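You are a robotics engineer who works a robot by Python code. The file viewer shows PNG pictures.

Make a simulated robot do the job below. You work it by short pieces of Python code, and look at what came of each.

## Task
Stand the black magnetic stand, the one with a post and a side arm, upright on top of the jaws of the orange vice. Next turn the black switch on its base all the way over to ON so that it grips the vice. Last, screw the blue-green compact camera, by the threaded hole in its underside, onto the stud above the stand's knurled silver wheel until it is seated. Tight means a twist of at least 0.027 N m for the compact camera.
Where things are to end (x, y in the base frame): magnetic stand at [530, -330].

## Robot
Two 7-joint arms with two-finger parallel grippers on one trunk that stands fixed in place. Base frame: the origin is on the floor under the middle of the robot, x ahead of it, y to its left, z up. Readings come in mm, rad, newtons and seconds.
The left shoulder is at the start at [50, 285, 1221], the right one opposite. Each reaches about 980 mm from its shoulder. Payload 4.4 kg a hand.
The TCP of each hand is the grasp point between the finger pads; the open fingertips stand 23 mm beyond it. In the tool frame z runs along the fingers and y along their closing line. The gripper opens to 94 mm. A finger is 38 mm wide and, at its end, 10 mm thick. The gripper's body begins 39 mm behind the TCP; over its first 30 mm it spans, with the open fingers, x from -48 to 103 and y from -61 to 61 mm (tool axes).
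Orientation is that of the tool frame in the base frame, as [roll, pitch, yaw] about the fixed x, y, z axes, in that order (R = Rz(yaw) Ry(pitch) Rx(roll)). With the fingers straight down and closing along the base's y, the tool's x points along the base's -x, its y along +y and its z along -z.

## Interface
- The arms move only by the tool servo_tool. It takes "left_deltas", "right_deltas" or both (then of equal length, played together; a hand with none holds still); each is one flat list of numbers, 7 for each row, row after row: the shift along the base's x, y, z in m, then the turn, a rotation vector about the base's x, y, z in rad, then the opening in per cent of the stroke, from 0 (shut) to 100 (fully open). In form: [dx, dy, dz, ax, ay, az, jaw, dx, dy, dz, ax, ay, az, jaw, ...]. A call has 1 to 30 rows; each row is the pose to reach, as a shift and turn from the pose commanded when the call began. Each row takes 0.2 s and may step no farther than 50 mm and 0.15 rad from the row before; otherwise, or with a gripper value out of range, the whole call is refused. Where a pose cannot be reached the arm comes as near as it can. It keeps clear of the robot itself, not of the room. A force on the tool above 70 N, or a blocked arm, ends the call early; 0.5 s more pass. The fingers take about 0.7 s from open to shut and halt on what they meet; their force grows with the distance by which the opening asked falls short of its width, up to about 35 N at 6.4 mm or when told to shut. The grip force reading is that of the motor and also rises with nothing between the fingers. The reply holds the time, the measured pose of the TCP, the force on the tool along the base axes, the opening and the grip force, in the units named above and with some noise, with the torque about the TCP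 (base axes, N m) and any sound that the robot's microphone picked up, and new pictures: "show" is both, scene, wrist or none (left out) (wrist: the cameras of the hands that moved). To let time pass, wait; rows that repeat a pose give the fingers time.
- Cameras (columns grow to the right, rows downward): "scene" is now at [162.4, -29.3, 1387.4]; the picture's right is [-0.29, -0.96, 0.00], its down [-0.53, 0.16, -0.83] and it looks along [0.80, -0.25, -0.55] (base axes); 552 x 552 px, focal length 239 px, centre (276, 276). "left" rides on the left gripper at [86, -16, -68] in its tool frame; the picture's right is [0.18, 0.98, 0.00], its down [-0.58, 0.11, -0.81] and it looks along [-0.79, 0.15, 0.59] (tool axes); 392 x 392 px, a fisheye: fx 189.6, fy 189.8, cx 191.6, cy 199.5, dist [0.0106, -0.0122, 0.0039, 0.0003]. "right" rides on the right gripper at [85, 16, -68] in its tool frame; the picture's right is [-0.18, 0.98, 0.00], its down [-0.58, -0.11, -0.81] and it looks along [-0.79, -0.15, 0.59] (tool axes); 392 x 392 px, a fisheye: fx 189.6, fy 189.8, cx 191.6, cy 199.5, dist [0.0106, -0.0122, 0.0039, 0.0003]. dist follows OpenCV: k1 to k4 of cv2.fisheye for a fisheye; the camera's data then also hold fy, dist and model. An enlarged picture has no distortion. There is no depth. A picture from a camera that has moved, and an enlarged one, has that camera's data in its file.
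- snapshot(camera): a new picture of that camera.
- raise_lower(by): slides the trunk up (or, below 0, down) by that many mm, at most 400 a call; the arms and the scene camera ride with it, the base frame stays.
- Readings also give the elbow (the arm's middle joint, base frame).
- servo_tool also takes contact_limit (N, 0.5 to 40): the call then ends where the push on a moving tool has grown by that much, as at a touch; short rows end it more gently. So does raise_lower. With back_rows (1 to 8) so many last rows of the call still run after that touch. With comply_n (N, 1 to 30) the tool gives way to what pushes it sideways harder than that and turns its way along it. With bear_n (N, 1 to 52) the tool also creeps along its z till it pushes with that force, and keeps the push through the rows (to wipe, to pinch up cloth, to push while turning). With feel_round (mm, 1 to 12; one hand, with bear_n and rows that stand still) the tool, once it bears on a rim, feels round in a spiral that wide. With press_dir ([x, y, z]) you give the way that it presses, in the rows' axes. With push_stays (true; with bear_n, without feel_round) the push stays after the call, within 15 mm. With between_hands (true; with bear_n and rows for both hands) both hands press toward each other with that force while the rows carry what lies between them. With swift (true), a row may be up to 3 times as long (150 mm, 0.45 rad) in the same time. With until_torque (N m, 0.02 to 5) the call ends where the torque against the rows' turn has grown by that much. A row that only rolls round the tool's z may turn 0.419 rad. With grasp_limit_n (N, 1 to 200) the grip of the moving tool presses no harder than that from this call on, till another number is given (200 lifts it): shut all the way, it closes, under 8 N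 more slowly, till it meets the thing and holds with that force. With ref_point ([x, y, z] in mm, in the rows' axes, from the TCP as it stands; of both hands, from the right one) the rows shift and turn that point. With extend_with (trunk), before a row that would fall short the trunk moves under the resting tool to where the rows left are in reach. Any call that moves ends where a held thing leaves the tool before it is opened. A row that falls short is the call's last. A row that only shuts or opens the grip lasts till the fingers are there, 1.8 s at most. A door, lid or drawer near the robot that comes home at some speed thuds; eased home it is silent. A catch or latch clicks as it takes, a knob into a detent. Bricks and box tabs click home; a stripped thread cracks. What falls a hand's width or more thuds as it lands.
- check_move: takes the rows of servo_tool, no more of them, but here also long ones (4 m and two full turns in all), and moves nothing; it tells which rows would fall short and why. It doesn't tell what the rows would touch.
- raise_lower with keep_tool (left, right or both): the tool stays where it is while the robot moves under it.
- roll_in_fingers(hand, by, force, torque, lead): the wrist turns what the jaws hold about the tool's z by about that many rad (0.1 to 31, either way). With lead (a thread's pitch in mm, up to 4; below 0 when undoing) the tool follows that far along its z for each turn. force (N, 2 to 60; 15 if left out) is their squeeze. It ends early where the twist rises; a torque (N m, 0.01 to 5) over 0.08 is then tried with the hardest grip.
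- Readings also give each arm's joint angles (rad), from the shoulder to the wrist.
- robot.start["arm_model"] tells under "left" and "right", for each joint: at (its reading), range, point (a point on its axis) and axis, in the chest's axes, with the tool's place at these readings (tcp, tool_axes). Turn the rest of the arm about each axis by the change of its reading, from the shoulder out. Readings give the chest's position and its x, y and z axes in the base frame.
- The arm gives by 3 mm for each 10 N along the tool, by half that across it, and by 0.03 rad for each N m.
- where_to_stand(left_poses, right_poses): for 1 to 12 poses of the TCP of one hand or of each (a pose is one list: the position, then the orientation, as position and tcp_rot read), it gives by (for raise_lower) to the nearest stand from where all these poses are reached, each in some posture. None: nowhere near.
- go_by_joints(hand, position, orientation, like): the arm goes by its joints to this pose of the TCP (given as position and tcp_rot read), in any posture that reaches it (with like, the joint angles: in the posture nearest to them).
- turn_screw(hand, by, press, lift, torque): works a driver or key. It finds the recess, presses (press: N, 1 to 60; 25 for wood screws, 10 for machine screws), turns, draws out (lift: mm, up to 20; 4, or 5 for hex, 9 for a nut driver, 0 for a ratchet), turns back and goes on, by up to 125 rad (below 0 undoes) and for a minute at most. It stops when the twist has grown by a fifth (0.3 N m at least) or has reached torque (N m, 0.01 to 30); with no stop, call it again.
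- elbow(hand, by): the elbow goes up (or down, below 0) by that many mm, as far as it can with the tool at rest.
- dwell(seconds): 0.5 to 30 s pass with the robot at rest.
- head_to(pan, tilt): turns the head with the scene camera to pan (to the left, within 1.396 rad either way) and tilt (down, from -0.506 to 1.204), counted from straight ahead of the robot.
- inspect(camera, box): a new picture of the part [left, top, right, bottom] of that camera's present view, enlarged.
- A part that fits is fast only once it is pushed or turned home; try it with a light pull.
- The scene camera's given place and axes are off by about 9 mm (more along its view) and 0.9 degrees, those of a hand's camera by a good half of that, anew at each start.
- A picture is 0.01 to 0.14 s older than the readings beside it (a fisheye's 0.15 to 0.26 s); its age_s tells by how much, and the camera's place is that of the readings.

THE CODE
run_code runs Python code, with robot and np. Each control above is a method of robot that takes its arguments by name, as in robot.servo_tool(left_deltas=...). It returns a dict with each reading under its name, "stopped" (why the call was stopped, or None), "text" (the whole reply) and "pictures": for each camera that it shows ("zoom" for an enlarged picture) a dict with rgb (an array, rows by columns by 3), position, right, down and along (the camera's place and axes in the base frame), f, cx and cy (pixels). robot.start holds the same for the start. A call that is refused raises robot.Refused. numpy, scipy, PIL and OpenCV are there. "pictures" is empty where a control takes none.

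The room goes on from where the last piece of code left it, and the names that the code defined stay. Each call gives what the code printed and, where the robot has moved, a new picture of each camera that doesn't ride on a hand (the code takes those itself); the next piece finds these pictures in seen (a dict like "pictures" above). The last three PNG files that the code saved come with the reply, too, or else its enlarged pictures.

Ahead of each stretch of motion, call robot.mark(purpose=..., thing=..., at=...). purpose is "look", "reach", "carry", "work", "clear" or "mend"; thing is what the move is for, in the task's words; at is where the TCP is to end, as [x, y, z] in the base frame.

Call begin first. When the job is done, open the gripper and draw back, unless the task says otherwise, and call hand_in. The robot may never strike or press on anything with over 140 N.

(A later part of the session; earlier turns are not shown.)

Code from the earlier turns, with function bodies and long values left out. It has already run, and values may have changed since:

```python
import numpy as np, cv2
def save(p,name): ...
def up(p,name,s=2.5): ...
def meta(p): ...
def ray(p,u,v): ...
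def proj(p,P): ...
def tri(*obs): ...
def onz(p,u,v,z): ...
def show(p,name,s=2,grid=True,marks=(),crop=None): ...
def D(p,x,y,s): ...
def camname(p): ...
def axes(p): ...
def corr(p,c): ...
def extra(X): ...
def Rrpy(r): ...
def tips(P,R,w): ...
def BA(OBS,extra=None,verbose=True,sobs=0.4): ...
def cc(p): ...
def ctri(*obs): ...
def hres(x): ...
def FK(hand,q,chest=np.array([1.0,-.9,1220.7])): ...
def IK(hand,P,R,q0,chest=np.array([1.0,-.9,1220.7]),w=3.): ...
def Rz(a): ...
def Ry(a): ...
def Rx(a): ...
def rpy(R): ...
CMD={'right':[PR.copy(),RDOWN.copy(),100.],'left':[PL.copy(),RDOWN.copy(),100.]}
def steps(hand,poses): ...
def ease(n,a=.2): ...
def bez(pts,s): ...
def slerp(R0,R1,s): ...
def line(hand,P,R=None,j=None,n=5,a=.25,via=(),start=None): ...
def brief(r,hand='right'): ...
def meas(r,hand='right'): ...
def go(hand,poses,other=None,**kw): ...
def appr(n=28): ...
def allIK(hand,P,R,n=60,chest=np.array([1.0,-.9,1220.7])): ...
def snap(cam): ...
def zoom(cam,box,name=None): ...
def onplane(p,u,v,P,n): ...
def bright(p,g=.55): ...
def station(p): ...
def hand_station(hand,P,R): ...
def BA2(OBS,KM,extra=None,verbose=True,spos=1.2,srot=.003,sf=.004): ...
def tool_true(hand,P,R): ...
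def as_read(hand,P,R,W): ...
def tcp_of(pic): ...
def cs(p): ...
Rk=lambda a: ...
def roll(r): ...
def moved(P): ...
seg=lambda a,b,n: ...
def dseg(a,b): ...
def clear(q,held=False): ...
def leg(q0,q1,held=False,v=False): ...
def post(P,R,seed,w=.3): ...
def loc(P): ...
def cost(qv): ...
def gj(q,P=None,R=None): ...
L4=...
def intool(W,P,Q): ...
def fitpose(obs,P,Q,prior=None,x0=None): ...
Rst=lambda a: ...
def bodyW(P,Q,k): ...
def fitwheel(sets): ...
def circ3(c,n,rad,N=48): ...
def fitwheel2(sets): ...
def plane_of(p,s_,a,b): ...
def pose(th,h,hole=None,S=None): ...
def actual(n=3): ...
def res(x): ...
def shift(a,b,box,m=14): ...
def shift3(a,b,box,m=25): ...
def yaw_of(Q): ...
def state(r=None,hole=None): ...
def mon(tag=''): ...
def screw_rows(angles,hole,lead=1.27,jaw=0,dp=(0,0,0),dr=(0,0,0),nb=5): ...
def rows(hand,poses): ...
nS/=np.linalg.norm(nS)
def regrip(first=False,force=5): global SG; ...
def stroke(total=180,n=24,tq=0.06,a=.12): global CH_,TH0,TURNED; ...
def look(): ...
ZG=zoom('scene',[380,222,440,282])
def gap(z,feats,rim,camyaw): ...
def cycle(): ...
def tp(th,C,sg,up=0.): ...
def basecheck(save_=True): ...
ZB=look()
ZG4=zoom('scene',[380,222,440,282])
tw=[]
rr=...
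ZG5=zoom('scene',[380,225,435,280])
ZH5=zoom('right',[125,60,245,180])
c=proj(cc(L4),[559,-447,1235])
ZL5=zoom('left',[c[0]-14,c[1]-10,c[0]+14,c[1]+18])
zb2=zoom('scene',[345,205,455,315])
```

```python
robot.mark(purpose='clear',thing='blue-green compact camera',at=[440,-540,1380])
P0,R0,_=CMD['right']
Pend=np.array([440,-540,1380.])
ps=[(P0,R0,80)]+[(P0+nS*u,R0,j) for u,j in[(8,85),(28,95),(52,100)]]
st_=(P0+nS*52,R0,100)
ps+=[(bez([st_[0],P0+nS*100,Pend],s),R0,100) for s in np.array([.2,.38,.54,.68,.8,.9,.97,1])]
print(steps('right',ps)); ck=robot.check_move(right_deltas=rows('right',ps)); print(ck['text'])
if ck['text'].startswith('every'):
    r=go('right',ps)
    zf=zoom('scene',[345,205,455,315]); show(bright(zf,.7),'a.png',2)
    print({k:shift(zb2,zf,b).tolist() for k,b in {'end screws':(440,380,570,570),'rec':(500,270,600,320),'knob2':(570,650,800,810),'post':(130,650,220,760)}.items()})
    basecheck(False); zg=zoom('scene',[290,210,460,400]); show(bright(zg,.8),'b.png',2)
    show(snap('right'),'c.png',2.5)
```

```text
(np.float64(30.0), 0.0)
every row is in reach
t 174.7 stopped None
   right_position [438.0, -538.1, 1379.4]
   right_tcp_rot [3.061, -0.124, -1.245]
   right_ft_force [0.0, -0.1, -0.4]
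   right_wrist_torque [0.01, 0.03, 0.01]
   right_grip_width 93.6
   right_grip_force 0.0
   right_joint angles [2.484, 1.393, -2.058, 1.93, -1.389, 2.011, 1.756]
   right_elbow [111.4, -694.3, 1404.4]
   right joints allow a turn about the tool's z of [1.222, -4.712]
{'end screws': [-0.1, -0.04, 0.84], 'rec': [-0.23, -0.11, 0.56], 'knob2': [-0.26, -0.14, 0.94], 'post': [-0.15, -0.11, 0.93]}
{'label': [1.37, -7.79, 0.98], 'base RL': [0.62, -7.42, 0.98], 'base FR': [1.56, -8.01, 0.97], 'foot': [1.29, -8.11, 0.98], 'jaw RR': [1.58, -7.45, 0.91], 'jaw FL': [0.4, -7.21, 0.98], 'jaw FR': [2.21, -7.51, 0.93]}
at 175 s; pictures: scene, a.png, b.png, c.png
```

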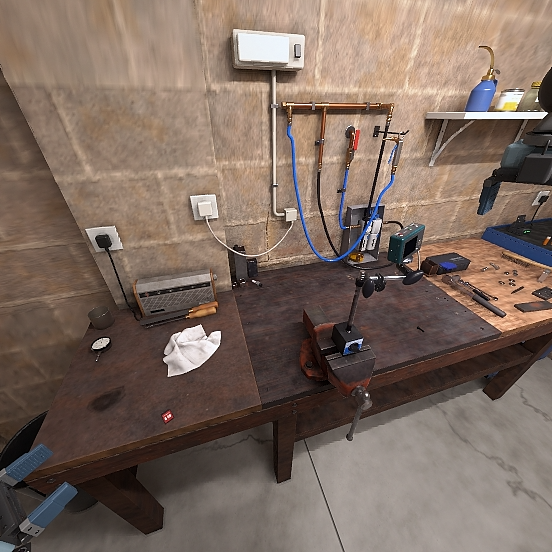

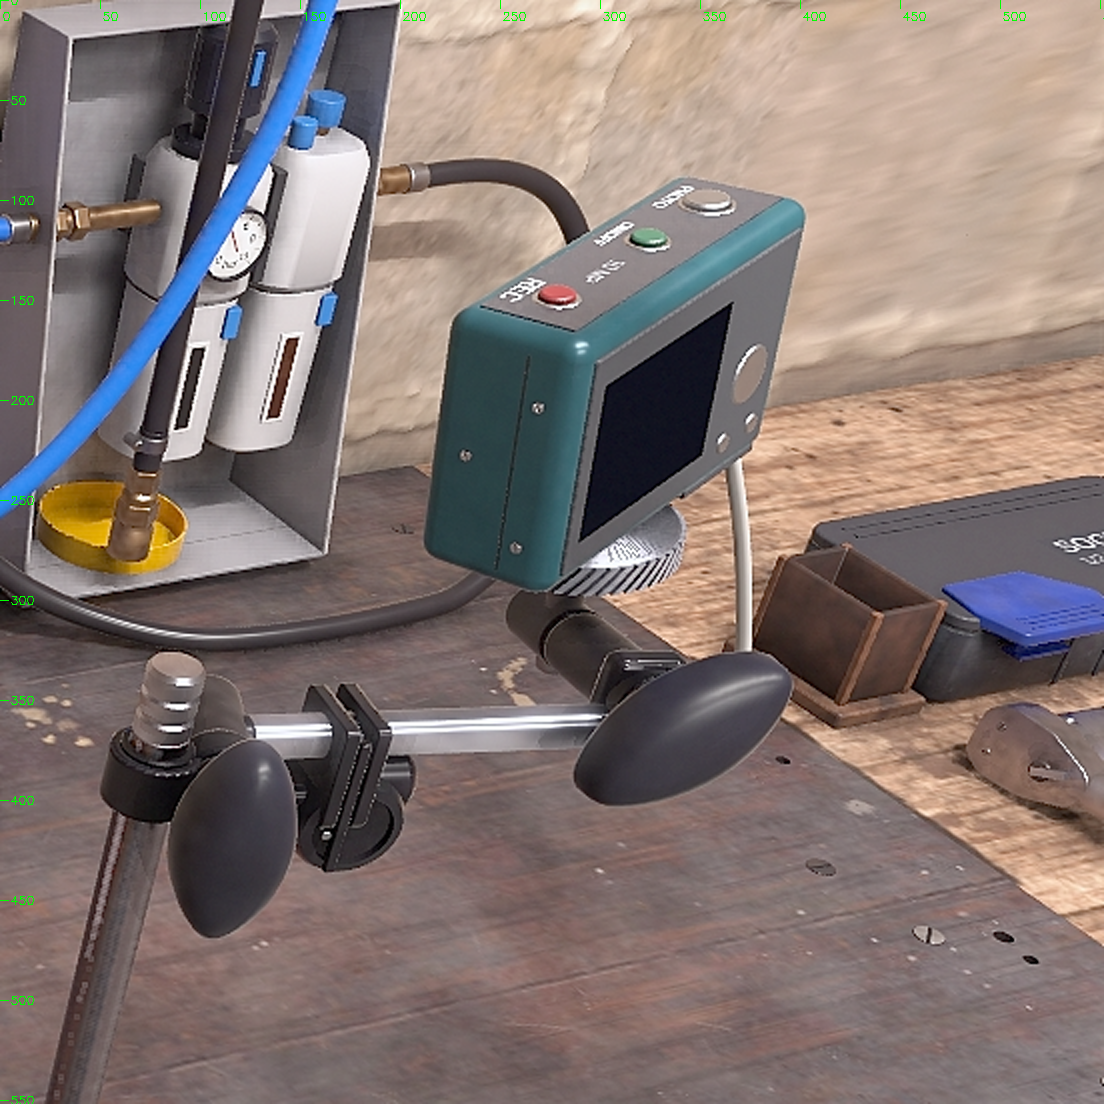

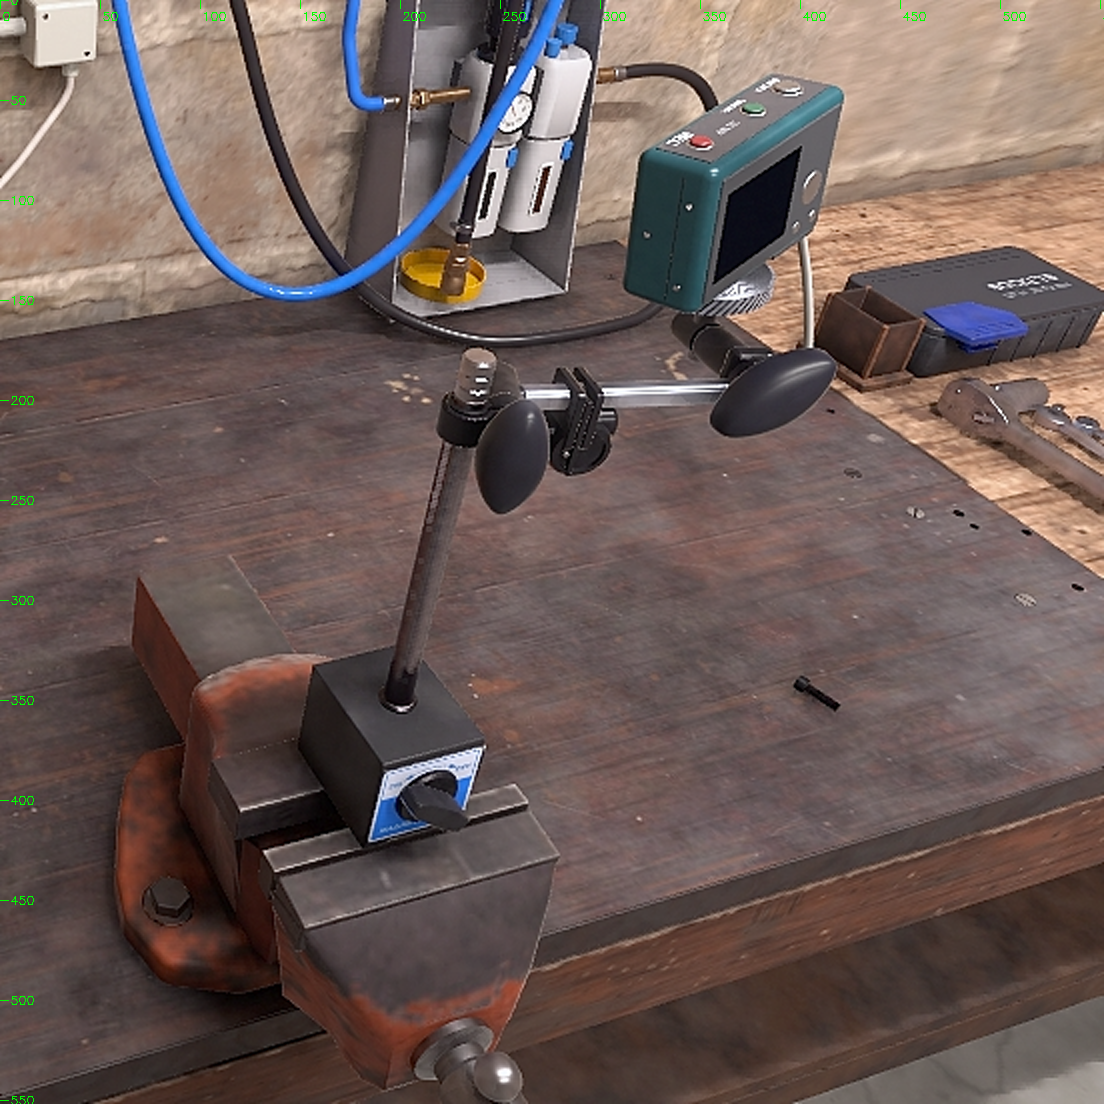

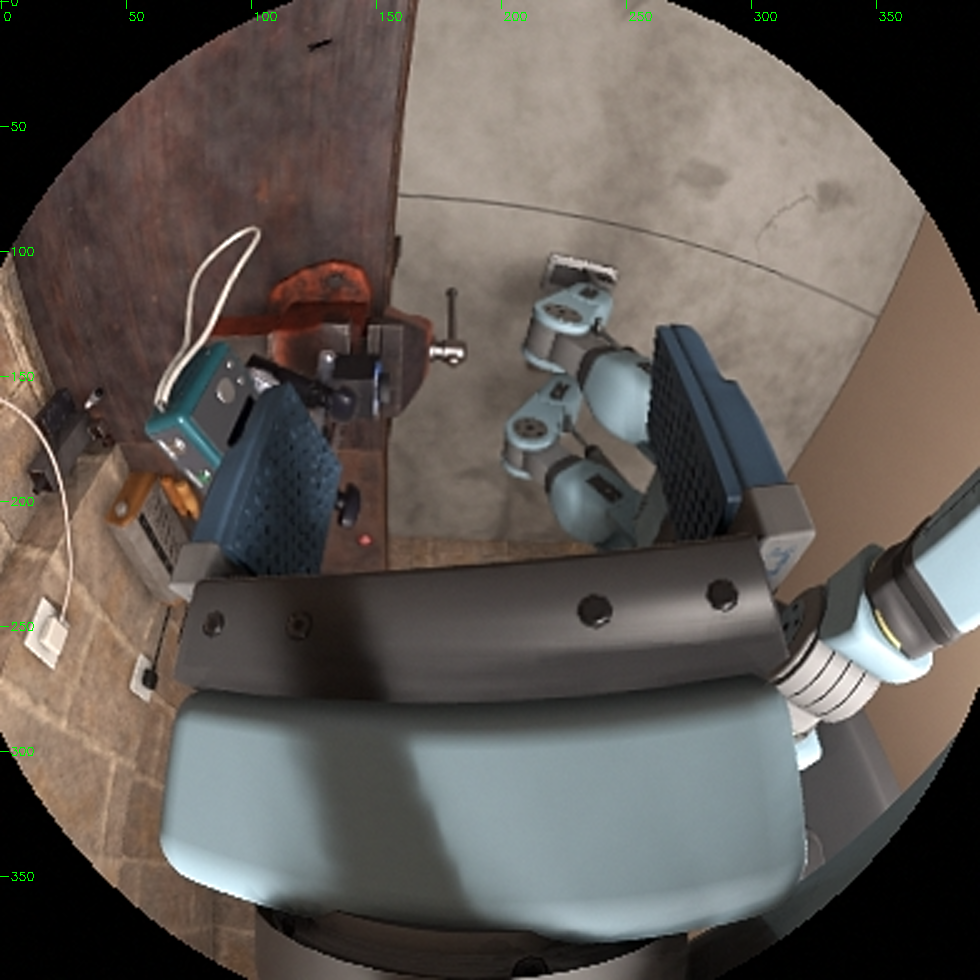

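Request:
hand_in()

```text
Handed in.
```

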